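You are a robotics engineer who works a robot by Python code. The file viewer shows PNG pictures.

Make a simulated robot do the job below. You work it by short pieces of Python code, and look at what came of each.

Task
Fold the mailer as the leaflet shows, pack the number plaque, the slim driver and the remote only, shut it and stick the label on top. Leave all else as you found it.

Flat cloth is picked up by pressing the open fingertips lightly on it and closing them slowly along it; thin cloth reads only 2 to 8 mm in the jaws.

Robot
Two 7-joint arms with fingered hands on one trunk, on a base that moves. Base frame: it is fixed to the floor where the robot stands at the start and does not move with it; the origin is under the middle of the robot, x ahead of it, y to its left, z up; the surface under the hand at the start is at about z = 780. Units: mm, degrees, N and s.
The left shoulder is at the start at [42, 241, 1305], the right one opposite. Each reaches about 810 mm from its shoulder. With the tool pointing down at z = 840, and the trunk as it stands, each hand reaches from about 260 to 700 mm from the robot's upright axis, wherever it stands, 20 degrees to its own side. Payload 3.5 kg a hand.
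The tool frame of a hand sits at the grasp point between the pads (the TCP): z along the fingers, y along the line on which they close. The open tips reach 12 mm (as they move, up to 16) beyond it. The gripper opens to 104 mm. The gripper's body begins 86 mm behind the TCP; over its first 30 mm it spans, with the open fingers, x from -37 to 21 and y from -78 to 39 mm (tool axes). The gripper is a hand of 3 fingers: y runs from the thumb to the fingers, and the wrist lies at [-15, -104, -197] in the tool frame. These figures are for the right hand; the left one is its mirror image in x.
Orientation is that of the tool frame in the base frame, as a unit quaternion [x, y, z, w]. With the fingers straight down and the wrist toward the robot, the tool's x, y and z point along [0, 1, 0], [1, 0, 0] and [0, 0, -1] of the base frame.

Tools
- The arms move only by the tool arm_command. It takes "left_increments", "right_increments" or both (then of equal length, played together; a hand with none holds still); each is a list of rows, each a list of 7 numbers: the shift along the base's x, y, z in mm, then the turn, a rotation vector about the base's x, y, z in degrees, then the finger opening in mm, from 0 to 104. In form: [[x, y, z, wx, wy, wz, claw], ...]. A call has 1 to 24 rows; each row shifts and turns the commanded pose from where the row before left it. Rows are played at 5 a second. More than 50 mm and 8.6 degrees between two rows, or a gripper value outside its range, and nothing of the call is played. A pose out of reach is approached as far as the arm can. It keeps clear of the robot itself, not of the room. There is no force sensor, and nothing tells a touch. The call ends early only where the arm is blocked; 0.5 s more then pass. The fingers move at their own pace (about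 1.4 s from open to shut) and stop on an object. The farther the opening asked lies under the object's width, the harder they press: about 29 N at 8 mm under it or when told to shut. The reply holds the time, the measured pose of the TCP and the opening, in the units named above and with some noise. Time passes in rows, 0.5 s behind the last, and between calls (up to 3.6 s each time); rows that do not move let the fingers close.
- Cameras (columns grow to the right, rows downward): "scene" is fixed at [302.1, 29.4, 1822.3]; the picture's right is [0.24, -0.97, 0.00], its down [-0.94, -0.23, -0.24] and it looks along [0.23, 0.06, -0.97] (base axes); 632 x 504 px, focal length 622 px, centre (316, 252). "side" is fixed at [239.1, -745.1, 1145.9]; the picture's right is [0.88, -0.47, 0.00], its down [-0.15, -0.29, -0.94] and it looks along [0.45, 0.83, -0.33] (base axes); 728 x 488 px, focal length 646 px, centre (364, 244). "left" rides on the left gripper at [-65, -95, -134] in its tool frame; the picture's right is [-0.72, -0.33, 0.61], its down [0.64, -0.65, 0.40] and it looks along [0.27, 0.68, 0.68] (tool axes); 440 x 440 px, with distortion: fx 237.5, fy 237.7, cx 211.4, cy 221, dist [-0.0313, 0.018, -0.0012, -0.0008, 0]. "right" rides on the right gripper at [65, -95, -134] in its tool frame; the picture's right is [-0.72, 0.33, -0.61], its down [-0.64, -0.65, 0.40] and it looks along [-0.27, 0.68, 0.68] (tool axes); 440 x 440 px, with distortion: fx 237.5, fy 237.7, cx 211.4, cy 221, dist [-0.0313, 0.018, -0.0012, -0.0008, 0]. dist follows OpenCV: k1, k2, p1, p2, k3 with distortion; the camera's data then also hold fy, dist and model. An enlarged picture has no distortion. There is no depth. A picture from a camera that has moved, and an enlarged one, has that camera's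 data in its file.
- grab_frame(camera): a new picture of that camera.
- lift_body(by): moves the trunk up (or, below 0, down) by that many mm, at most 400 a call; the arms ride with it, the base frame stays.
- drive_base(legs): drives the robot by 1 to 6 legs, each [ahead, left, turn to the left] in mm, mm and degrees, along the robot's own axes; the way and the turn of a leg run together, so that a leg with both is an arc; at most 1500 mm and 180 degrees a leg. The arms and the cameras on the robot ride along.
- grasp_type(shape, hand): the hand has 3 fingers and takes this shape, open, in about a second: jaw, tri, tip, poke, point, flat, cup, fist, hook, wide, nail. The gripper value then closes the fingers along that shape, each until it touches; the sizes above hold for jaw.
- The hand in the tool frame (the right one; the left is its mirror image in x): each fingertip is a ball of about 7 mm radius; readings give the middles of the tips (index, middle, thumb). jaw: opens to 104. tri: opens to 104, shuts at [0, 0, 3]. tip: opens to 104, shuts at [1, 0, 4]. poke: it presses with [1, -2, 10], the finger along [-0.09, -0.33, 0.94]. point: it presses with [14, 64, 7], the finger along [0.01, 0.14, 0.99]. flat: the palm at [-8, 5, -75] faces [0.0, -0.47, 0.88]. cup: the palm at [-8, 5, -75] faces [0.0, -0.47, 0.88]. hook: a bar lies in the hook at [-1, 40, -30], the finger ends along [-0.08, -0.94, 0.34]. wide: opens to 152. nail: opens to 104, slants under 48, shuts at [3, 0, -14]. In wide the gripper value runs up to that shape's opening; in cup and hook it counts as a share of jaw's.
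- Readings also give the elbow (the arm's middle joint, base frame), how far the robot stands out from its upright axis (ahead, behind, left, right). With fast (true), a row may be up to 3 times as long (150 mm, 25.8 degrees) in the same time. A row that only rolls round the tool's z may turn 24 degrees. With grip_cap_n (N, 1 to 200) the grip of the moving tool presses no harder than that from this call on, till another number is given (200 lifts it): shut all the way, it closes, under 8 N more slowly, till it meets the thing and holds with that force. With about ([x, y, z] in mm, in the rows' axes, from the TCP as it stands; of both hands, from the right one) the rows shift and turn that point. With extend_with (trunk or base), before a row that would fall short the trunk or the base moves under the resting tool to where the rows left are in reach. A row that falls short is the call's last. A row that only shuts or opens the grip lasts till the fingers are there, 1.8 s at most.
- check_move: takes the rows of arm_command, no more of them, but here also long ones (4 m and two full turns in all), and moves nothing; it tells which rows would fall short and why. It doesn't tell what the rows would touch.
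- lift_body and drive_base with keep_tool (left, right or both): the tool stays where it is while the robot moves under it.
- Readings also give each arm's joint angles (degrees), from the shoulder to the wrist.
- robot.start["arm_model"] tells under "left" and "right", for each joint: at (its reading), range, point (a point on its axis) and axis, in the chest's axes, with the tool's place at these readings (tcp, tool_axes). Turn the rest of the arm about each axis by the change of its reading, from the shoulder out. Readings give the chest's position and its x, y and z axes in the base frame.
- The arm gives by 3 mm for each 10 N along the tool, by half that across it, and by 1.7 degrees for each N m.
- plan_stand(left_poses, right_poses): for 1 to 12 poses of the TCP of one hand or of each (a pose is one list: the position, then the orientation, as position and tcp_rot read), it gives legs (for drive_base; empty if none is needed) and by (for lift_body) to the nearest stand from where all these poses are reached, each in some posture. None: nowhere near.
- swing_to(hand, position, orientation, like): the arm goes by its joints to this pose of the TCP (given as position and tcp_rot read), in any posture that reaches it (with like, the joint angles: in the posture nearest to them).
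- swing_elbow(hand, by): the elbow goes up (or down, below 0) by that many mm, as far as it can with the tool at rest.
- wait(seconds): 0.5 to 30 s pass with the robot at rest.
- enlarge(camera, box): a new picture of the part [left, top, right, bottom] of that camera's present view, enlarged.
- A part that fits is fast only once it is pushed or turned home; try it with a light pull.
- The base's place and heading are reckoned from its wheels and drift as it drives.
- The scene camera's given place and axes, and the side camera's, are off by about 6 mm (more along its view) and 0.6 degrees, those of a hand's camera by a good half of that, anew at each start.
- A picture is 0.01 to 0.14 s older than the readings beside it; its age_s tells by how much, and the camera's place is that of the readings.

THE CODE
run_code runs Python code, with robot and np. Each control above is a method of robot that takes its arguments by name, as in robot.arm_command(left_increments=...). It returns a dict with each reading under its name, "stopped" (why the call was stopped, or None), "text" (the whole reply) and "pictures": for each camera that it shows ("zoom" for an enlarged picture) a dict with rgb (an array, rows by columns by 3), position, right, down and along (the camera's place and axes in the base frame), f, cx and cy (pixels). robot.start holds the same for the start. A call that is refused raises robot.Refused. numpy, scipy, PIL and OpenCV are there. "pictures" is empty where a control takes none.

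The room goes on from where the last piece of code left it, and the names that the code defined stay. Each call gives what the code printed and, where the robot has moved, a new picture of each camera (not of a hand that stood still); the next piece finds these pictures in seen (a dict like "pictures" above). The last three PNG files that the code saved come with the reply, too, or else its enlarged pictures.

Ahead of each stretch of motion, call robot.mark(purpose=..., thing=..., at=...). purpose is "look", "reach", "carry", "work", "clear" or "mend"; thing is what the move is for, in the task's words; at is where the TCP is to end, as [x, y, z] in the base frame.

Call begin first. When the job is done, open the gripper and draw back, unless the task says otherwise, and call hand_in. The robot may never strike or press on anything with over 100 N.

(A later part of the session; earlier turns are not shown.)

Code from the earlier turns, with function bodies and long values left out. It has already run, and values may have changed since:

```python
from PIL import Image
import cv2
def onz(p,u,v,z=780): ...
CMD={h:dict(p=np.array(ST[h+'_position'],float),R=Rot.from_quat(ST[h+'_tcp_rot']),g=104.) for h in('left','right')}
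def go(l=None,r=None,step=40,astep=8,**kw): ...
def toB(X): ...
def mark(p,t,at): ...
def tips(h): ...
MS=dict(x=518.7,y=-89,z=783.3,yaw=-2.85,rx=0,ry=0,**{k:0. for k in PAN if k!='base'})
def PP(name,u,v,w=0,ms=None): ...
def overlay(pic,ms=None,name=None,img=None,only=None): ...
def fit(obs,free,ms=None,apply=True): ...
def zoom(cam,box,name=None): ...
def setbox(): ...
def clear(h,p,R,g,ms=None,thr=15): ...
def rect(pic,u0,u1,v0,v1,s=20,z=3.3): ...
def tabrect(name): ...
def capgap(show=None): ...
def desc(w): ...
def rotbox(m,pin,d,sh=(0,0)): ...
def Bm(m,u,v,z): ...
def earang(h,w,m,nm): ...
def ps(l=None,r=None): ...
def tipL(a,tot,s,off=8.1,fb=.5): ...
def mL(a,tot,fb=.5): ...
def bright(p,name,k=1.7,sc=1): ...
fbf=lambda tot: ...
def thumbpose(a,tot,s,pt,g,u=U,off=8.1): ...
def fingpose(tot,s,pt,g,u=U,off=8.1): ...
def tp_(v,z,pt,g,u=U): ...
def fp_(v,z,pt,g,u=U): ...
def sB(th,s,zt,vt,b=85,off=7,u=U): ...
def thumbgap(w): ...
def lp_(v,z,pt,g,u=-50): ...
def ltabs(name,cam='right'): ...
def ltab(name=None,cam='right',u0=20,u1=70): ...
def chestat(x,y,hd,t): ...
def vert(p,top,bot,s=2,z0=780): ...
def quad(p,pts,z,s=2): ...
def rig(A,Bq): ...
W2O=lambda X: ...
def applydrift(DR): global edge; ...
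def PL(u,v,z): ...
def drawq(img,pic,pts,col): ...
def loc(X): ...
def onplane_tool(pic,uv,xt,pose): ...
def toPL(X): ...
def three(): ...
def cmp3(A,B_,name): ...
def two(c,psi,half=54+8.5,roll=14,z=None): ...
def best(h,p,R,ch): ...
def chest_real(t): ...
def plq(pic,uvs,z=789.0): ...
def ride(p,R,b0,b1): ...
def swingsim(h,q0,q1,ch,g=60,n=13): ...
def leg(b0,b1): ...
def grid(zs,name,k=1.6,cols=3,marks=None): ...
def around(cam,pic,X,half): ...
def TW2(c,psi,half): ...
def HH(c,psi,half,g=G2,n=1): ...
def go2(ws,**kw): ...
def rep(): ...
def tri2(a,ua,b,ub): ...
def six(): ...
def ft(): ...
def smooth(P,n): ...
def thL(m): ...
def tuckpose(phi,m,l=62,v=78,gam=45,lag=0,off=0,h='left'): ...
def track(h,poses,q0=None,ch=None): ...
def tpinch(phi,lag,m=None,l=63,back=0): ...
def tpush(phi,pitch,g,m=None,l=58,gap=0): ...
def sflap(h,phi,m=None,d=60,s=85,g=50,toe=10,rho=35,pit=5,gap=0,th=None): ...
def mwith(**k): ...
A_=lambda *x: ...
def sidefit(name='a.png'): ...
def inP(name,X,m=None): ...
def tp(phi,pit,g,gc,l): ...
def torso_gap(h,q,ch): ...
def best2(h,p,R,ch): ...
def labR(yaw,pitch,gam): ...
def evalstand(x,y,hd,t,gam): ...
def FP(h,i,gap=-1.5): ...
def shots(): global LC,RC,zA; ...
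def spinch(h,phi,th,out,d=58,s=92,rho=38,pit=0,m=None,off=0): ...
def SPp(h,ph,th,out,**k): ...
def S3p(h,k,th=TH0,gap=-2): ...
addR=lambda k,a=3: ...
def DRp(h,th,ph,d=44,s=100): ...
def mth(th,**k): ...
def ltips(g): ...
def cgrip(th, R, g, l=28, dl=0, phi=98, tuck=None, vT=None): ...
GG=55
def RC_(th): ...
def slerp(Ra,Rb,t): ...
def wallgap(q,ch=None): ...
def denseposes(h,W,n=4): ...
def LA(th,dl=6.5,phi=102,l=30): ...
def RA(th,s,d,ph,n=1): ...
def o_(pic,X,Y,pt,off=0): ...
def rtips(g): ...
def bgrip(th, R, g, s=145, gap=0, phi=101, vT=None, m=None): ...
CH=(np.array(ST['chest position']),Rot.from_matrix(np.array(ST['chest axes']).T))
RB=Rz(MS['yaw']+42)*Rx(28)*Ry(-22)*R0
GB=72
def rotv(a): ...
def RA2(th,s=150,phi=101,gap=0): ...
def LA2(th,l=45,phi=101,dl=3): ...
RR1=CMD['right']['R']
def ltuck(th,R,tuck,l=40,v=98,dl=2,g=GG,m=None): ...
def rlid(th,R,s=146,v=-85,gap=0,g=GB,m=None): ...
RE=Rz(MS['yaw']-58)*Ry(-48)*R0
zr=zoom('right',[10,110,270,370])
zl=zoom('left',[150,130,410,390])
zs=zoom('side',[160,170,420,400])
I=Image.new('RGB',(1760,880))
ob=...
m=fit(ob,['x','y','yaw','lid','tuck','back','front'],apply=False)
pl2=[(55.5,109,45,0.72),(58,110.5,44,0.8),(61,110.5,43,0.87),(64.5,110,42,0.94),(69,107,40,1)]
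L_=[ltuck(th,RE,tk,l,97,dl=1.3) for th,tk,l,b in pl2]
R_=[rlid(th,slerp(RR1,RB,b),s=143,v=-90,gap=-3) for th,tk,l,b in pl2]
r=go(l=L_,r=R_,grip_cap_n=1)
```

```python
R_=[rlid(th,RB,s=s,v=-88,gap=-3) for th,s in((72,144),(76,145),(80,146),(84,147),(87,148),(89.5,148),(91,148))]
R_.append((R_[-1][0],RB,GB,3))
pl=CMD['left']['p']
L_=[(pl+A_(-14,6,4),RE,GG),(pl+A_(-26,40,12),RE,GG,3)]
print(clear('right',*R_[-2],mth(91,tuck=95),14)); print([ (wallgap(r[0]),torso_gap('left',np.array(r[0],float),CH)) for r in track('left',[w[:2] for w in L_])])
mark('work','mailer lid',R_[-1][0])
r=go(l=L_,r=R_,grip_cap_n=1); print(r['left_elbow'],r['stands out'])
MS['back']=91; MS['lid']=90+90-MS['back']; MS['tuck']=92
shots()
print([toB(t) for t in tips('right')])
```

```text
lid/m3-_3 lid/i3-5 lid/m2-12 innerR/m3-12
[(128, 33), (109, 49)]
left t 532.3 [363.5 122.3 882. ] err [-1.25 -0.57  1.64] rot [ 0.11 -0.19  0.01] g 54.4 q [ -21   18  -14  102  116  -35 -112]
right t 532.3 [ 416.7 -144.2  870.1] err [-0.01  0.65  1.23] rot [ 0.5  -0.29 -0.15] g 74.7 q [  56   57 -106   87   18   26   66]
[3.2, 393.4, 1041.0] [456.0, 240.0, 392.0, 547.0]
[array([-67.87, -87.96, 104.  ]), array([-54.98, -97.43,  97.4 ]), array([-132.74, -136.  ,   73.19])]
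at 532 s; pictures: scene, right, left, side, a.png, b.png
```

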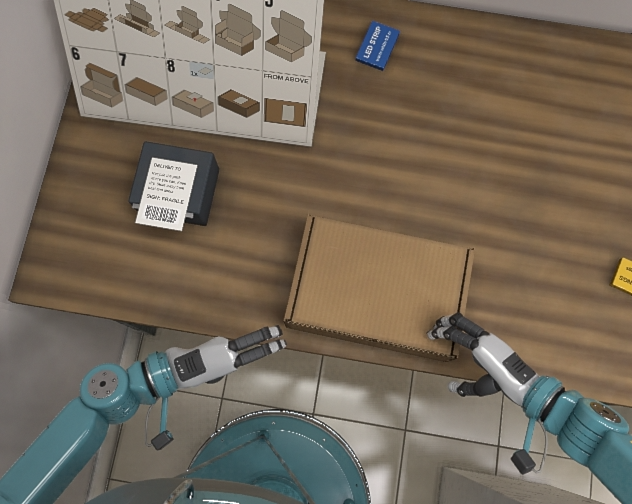

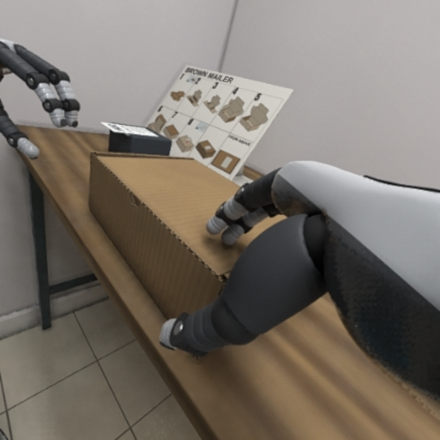

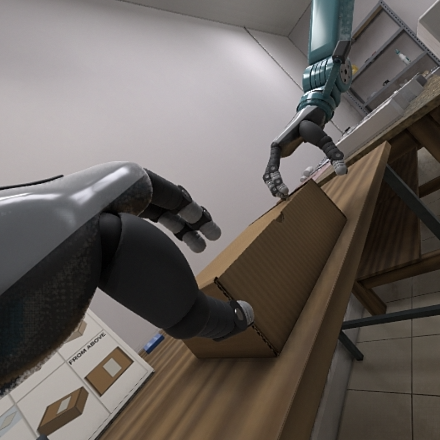

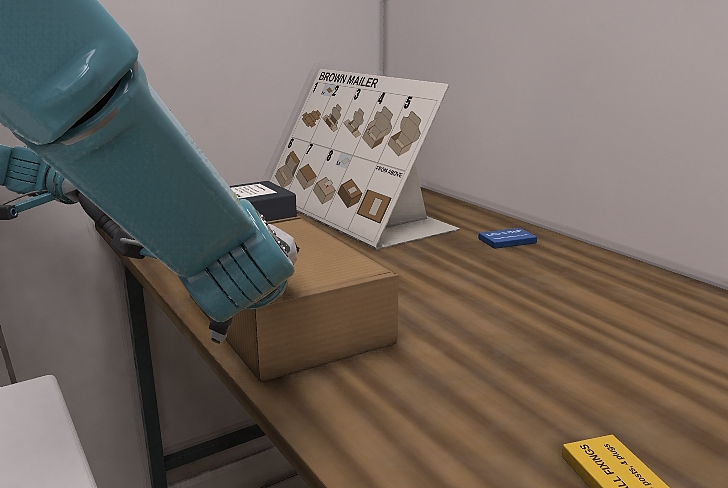

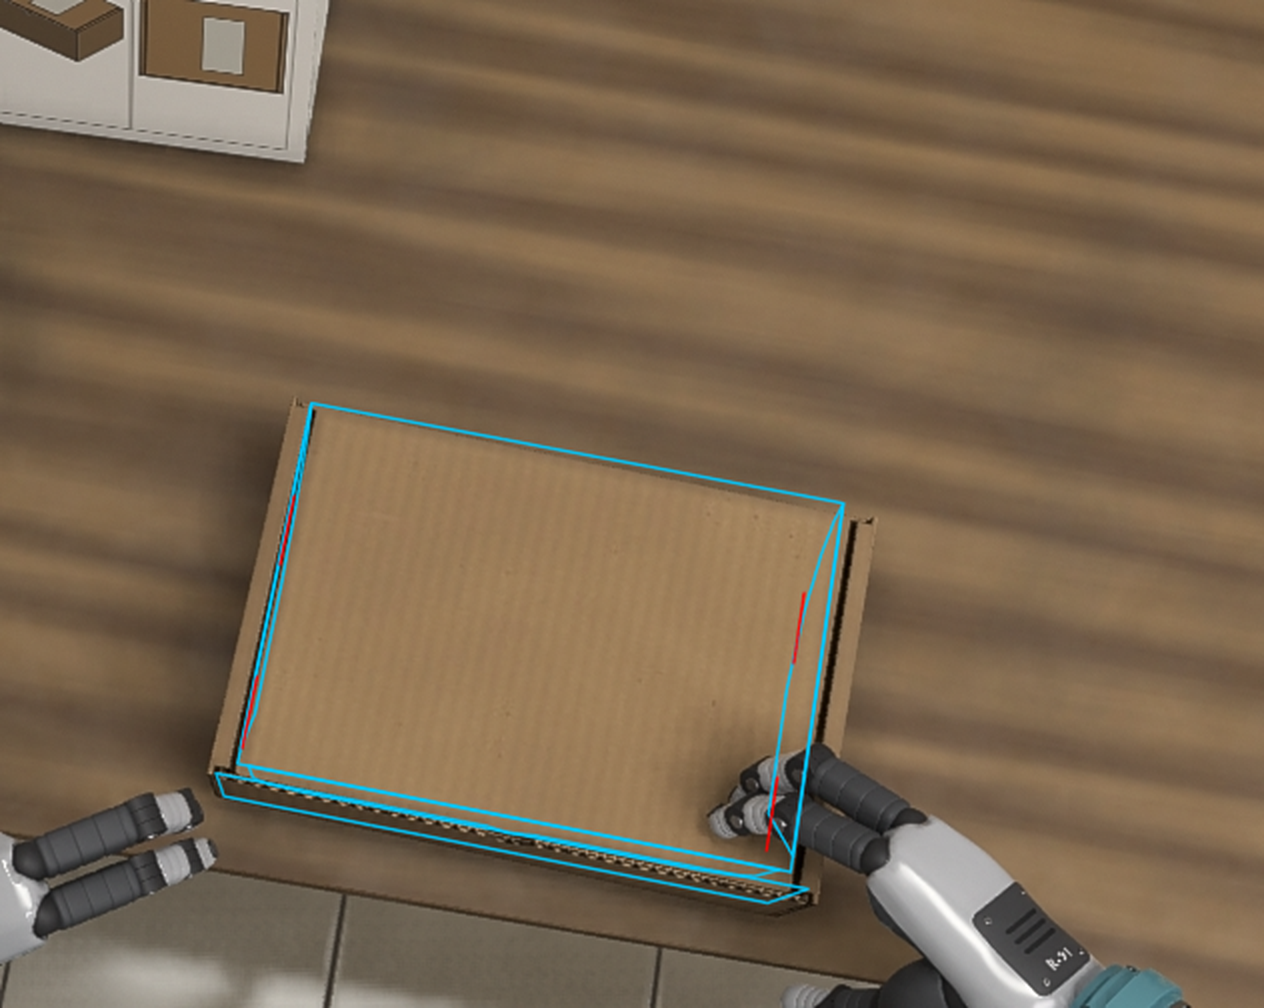

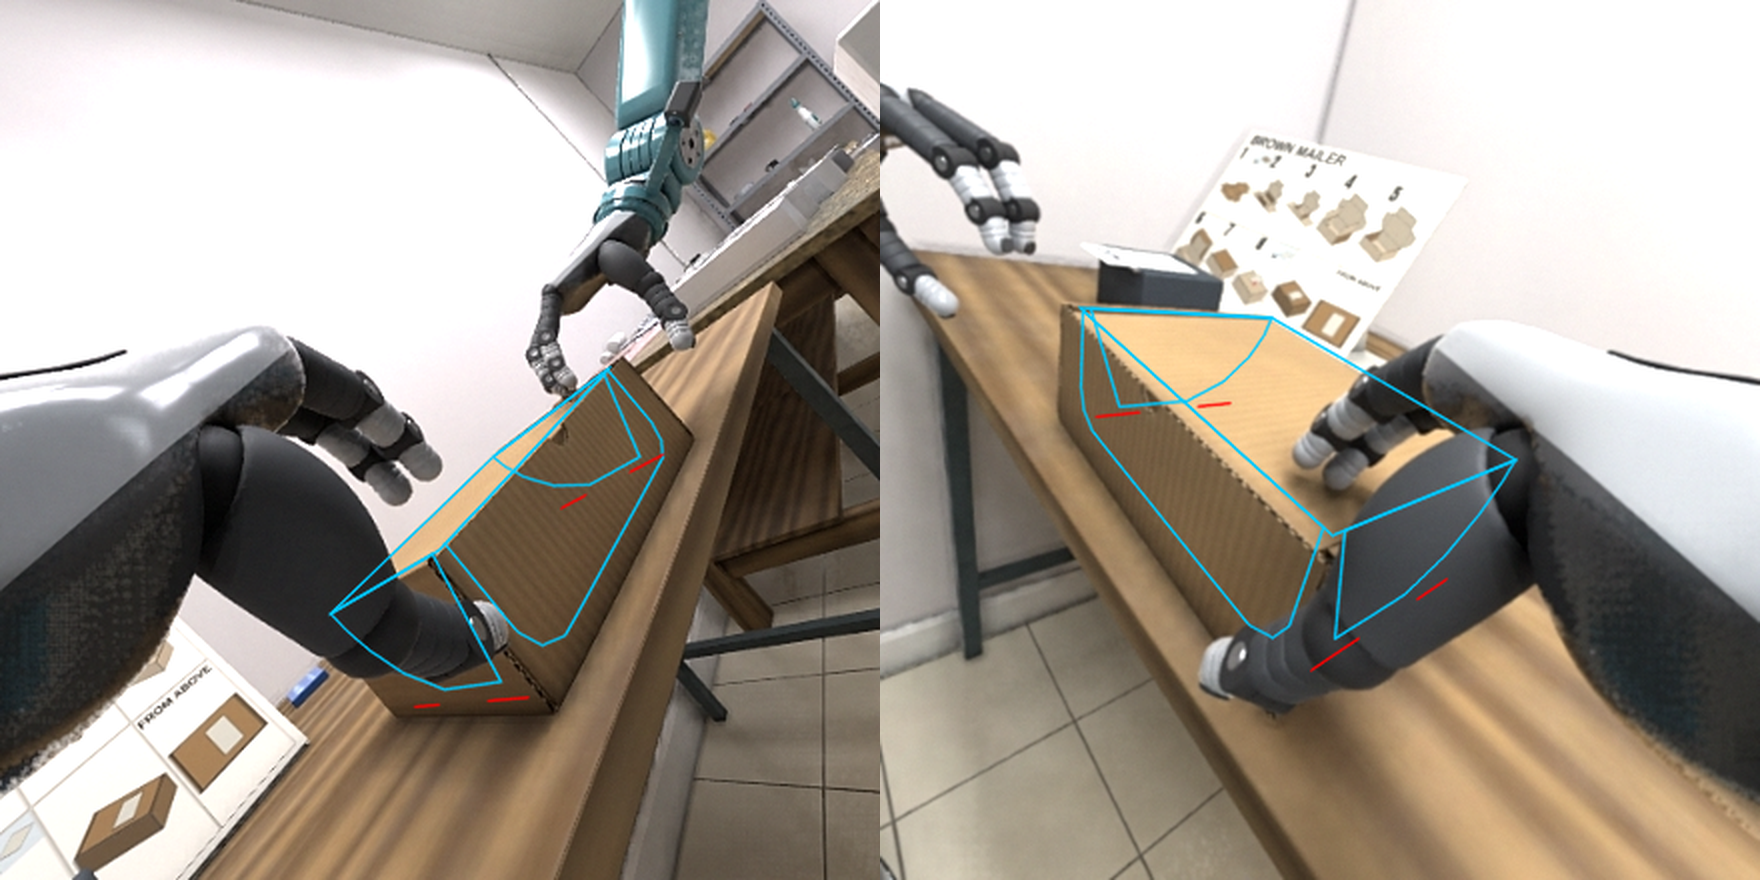

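```python
zr=zoom('right',[80,130,250,300]); zl=zoom('left',[200,160,360,320])
def two_(a,b,name,k=(2.0,1.6)):
    I=Image.new('RGB',(1760,880))
    for i,P in enumerate((a,b)): I.paste(Image.fromarray(np.clip(P['rgb']*k[i],0,255).astype('uint8')).resize((880,880),Image.LANCZOS),(880*i,0))
    I.save(name)
two_(zl,zr,'b.png')
zs=zoom('side',[240,200,420,340]); Image.fromarray(np.clip(zs['rgb']*1.6,0,255).astype('uint8')).resize((1456,976),Image.LANCZOS).save('a.png')
```

```text
at 532 s; pictures: b.png, a.png
```

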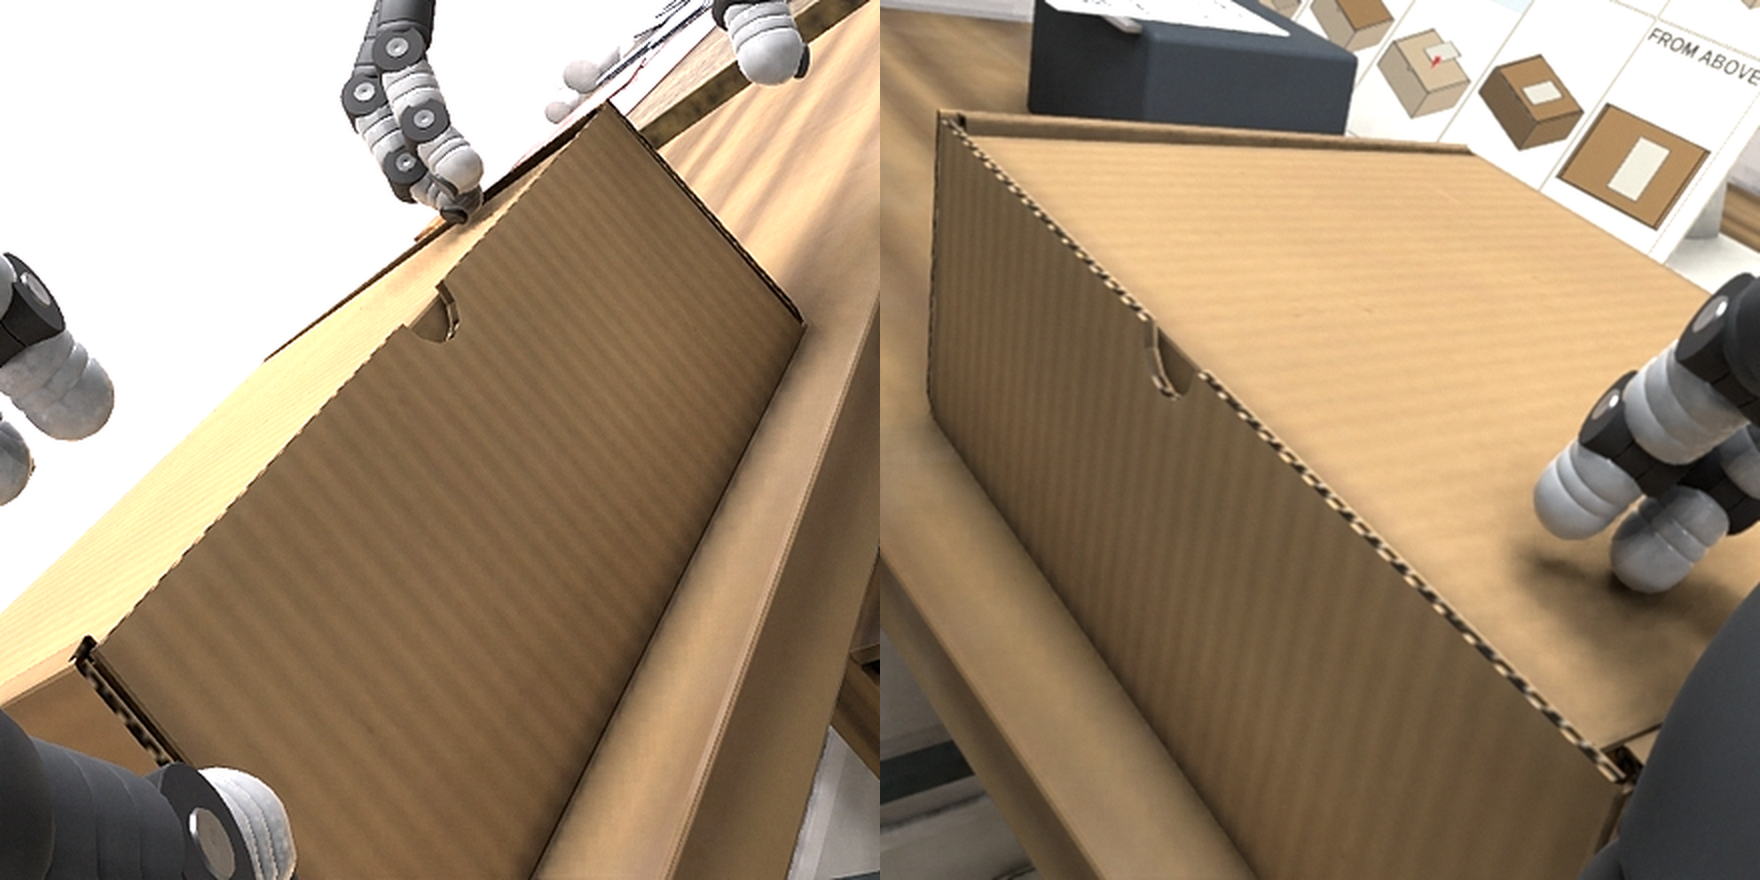

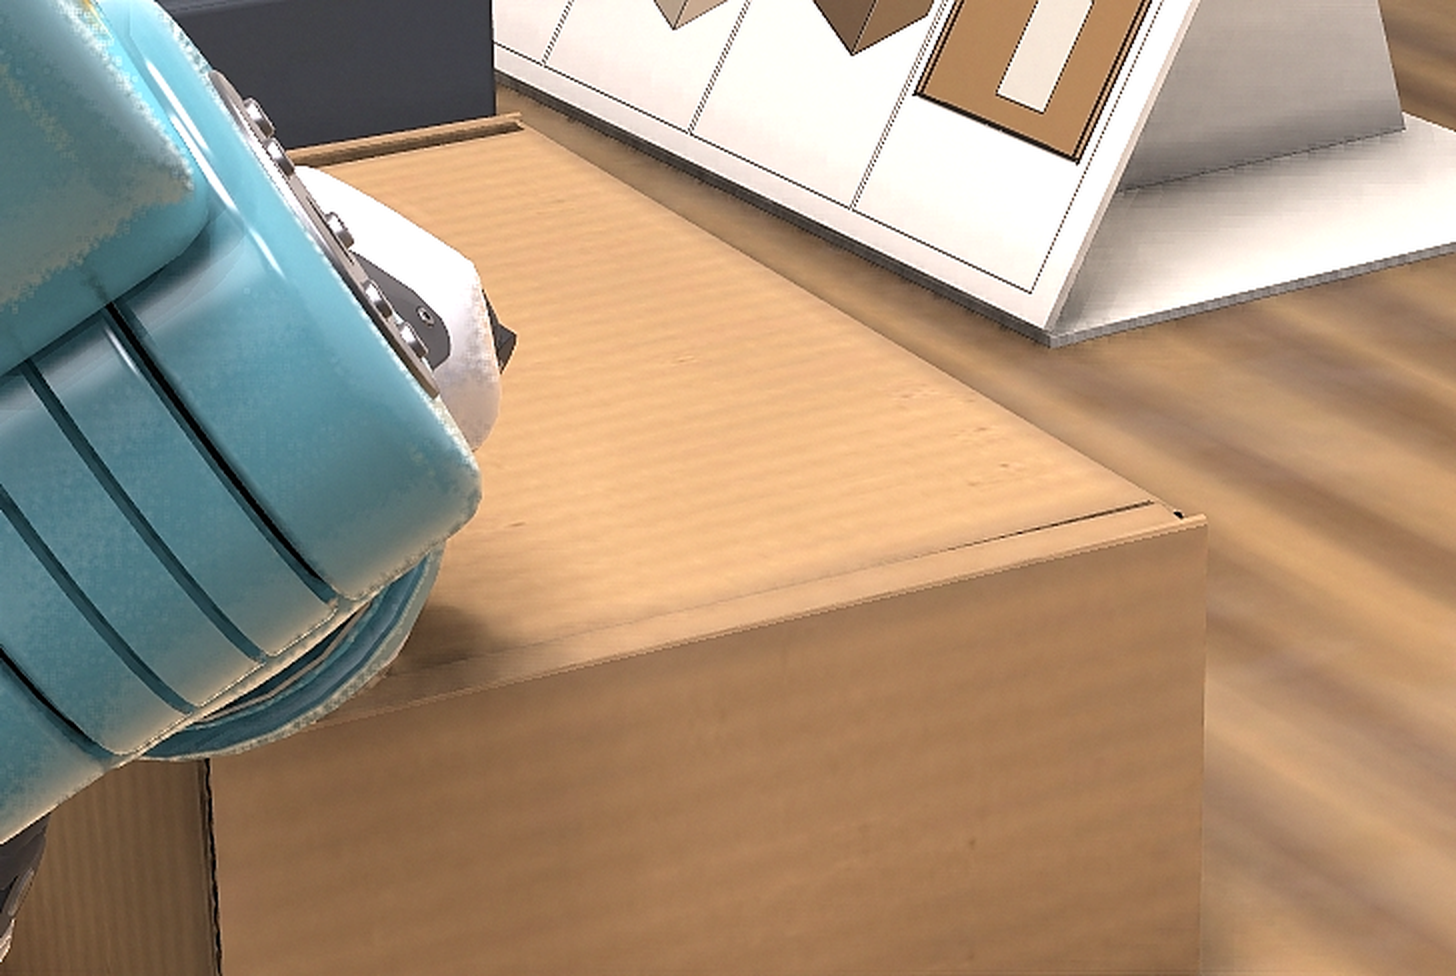

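```python
pr=CMD['right']['p']
mark('clear','mailer lid',pr+A_(0,0,28))
r=go(r=[(pr+A_(0,0,8),RB,GB,2),(pr+A_(0,0,28),RB,GB,2)])
zr=zoom('right',[60,140,260,340]); zl=zoom('left',[200,160,360,320]); two_(zl,zr,'b.png')
zs=zoom('side',[240,200,420,340]); Image.fromarray(np.clip(zs['rgb']*1.6,0,255).astype('uint8')).resize((1456,976),Image.LANCZOS).save('a.png')
```

```text
left t 533.5 [363.6 122.2 882. ] err [-1.15 -0.67  1.64] rot [ 0.11 -0.19  0.01] g 54.4 q [ -21   18  -14  102  116  -35 -112]
right t 533.5 [ 416.  -144.1  897.3] err [-0.71  0.75  0.43] rot [ 0.32 -0.12 -0.04] g 73.1 q [  61   60 -108   93   16   23   70]
at 534 s; pictures: scene, right, side, b.png, a.png
```

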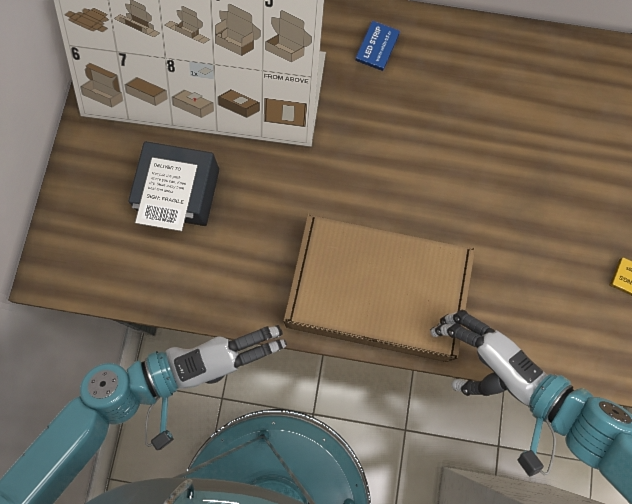

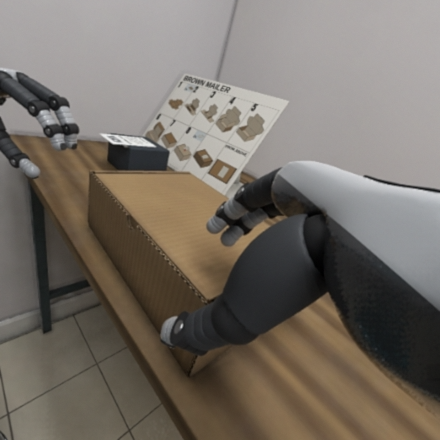

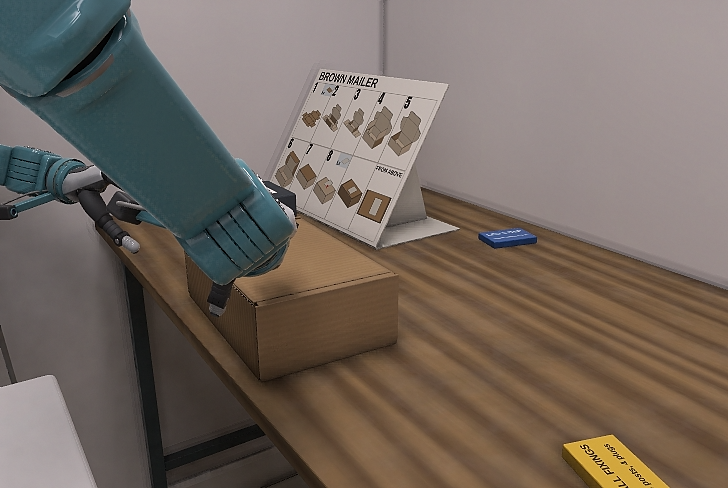

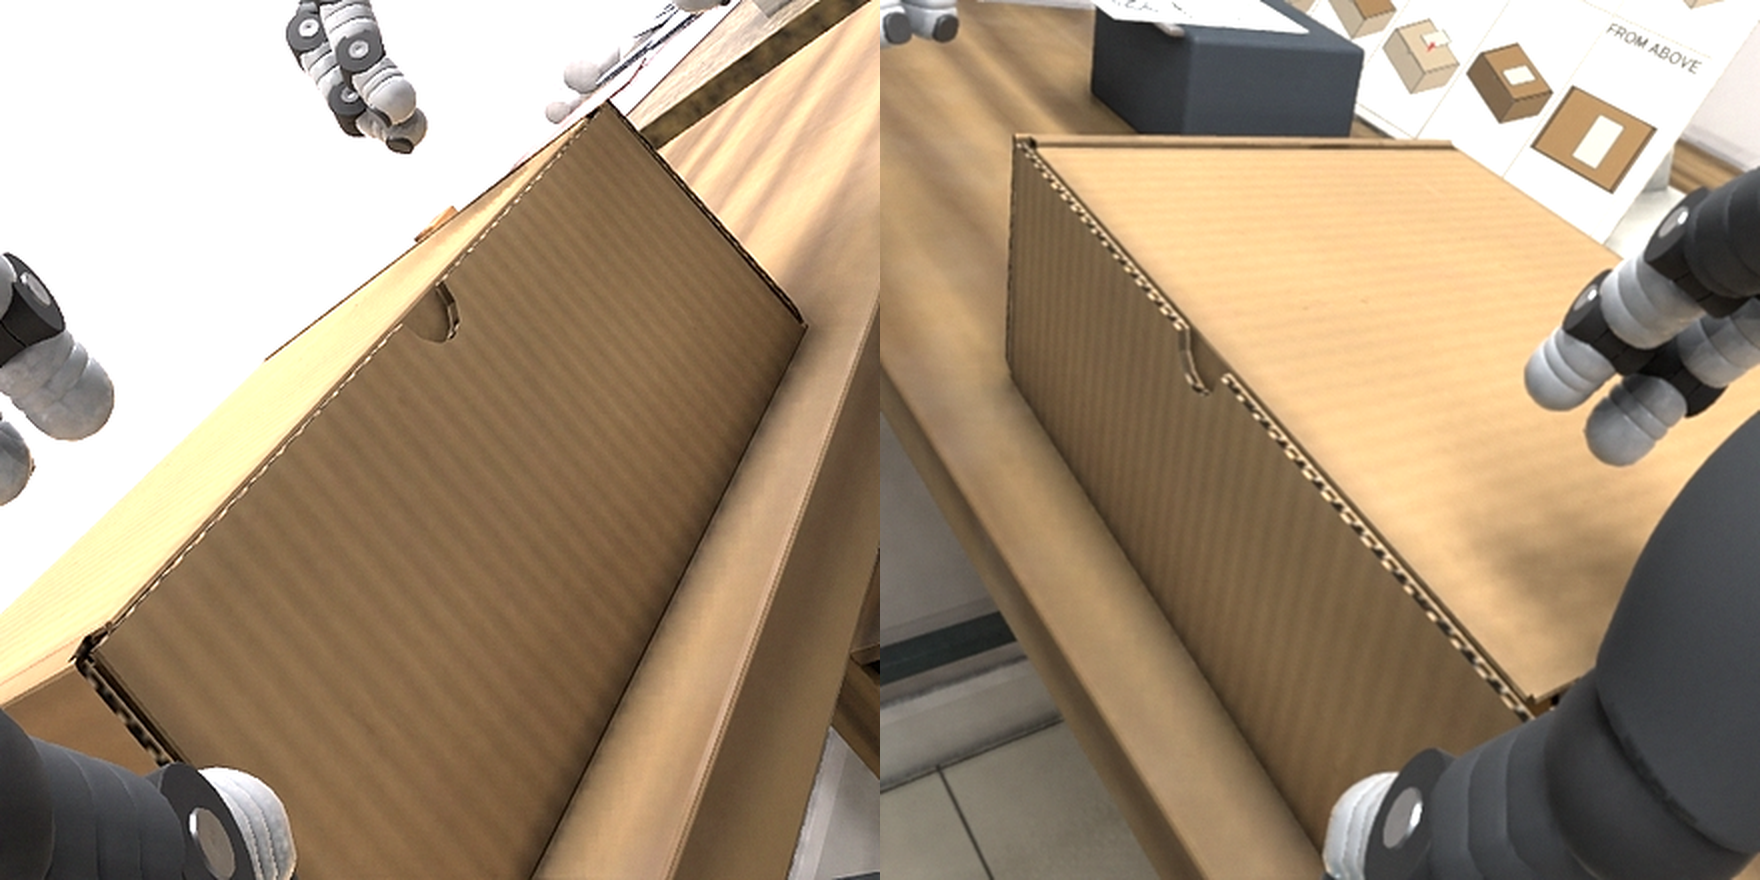

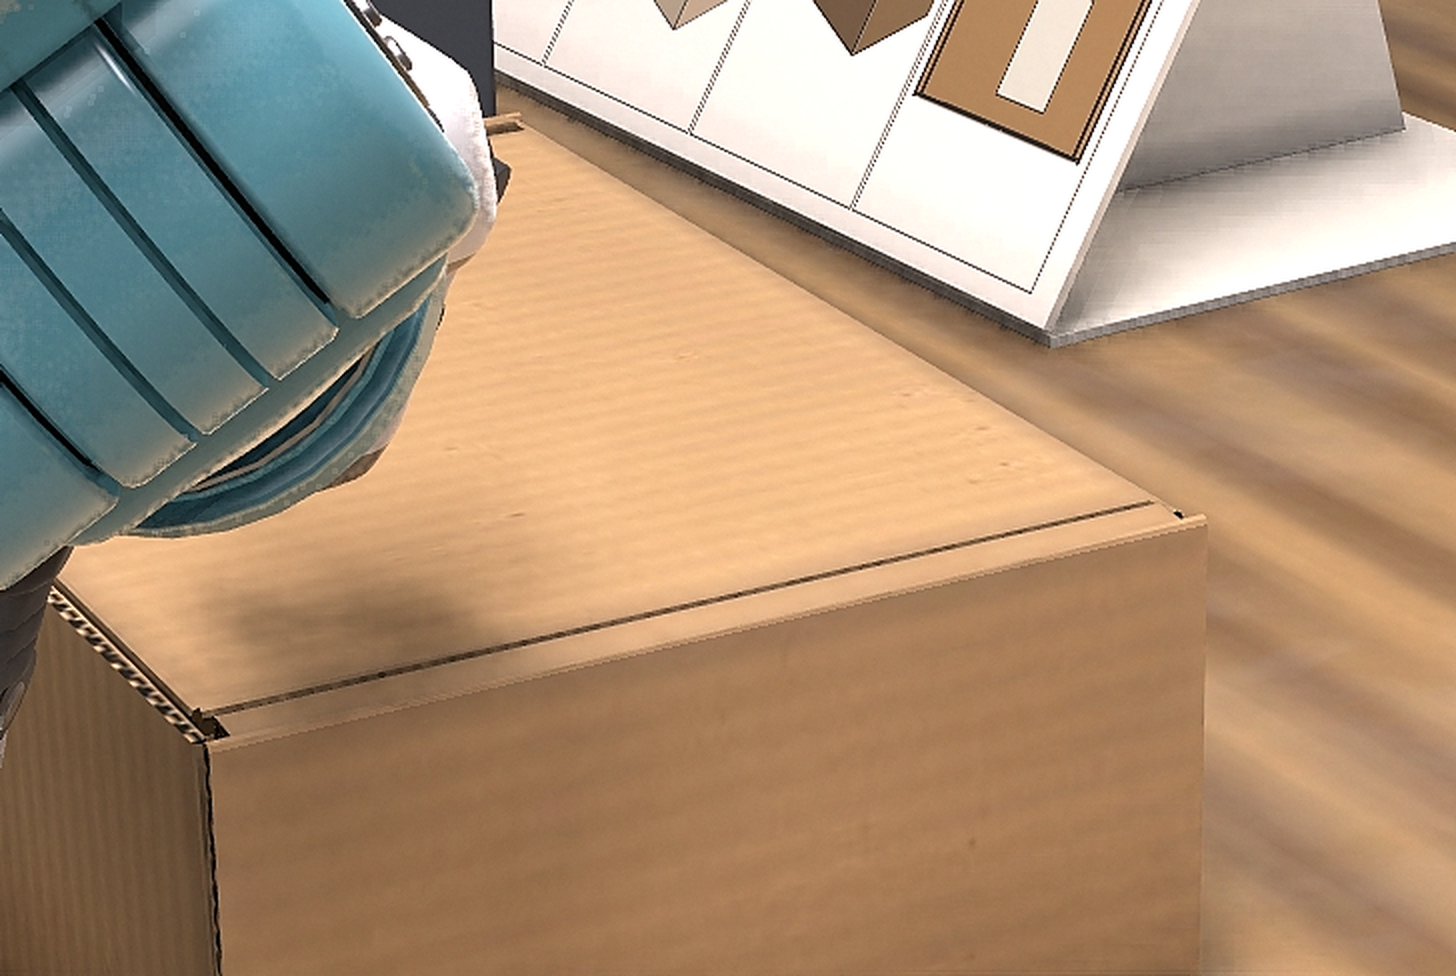

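```python
MS['back']=93; MS['lid']=87; MS['tuck']=93
z1=zoom('scene',[250,80,325,140]); z2=zoom('scene',[160,55,320,135]); z3=zoom('scene',[115,135,235,235])
Image.fromarray(z1['rgb']).resize((1264,1008),Image.LANCZOS).save('a.png'); Image.fromarray(z2['rgb']).resize((1264,1008),Image.LANCZOS).save('b.png'); Image.fromarray(z3['rgb']).resize((1264,1008),Image.LANCZOS).save('c.png')
```

```text
at 534 s; pictures: a.png, b.png, c.png
```

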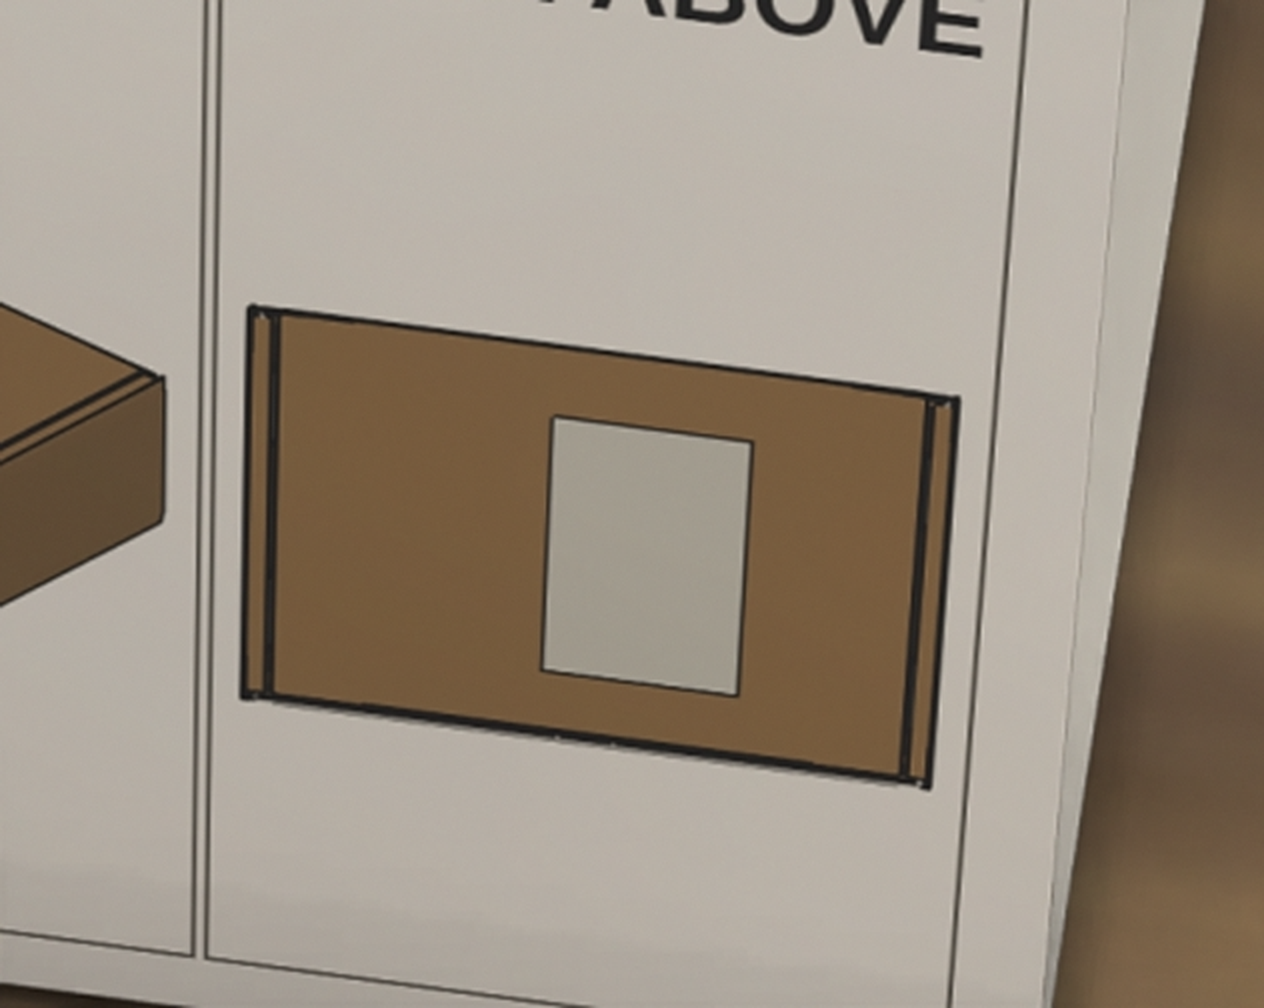

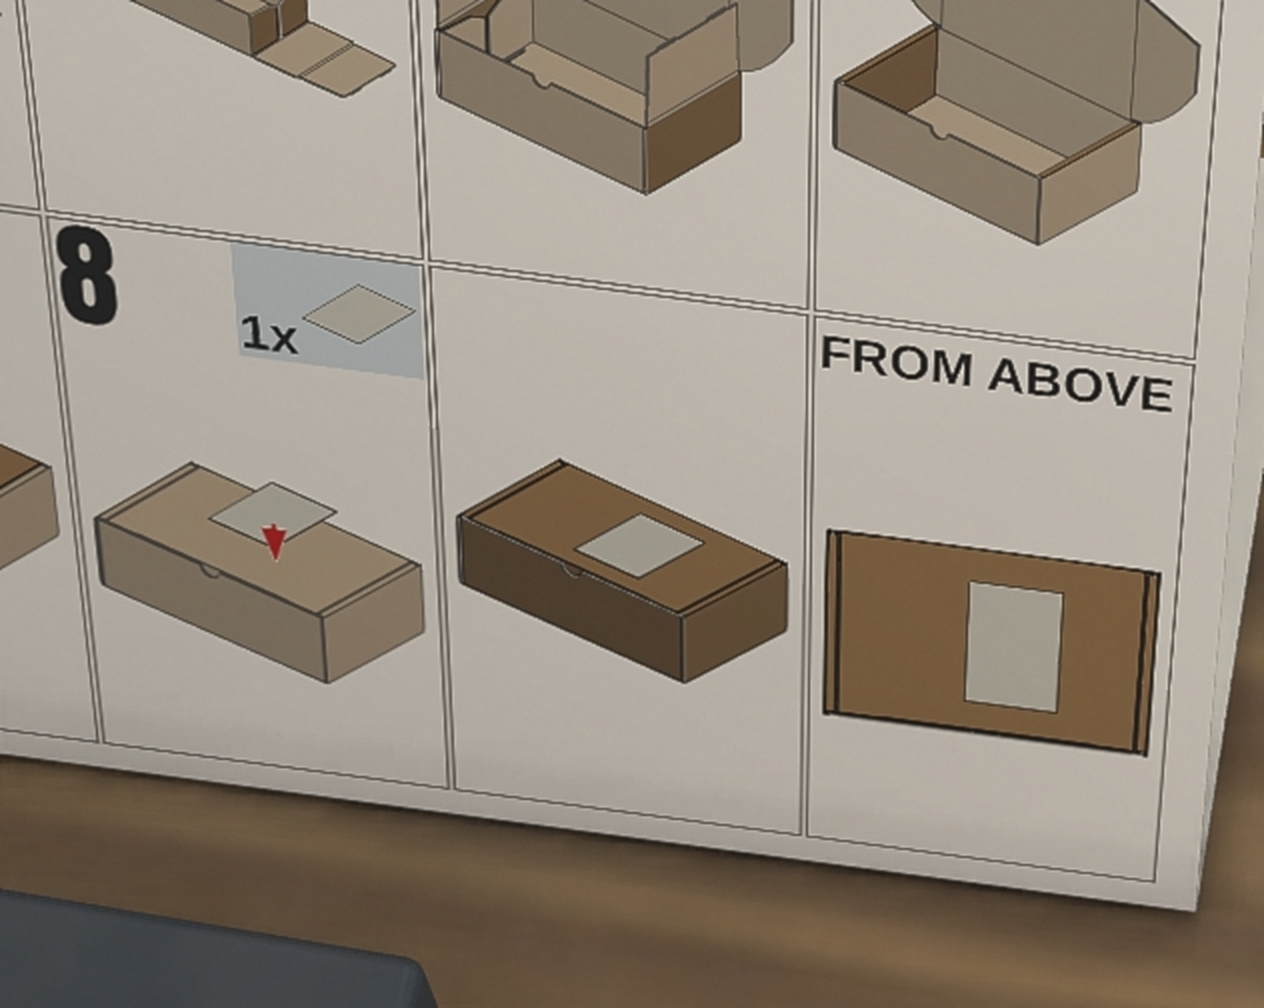

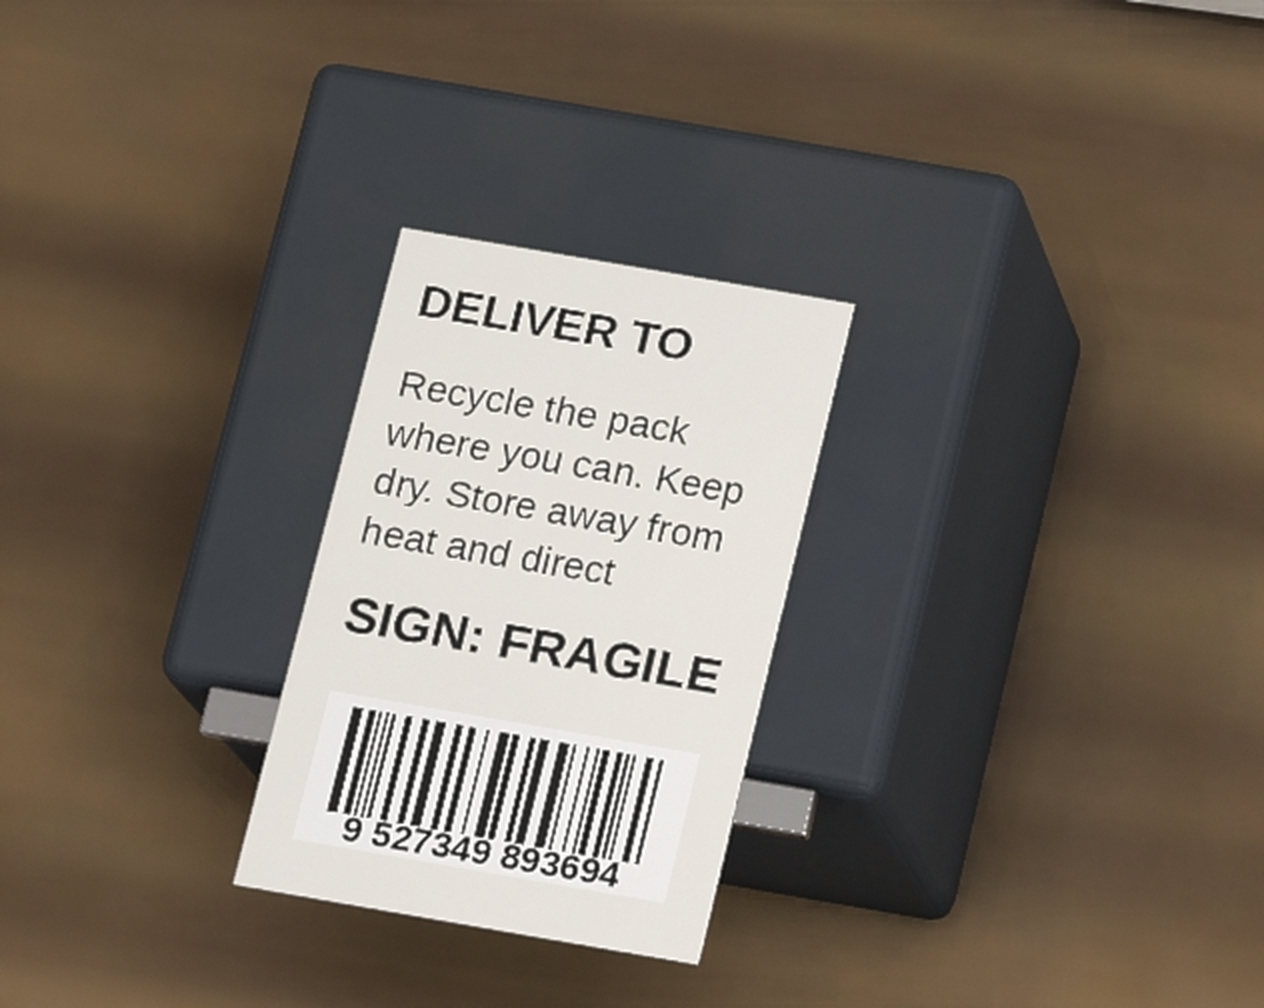

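```python
src=np.float32([[250,306],[960,398],[929,788],[243,697]]); dst=np.float32([[91,134],[91,-134],[-91,-134],[-91,134]])
Hm=cv2.getPerspectiveTransform(src,dst); Lc=cv2.perspectiveTransform(np.float32([[[553,415],[754,441],[738,696],[541,670]]]),Hm)[0]
print(Lc,Lc.mean(0))
lc=[(402,228),(856,304),(698,965),(233,884)]
LS=np.array([onz(z3,u/2,v/2,855) for u,v in lc]); print(LS)
zs=zoom('side',[190,170,310,240]); zr=zoom('right',[90,110,180,200]); 
Image.fromarray(zs['rgb']).resize((1456,976),Image.LANCZOS).save('a.png'); Image.fromarray(zr['rgb']).resize((880,880),Image.LANCZOS).save('b.png')
zb=zoom('scene',[265,200,495,380]); Image.fromarray(overlay(zb,MS,only=['lid','front'])).resize((1264,1008),Image.LANCZOS).save('c.png')
```

```text
[[ 59.59  18.1 ]
 [ 59.66 -58.16]
 [-59.28 -58.08]
 [-59.29  18.37]] [  0.17 -19.94]
[[623.33 387.69 855.  ]
 [628.73 311.34 855.  ]
 [514.37 303.56 855.  ]
 [509.17 379.85 855.  ]]
at 534 s; pictures: a.png, b.png, c.png
```

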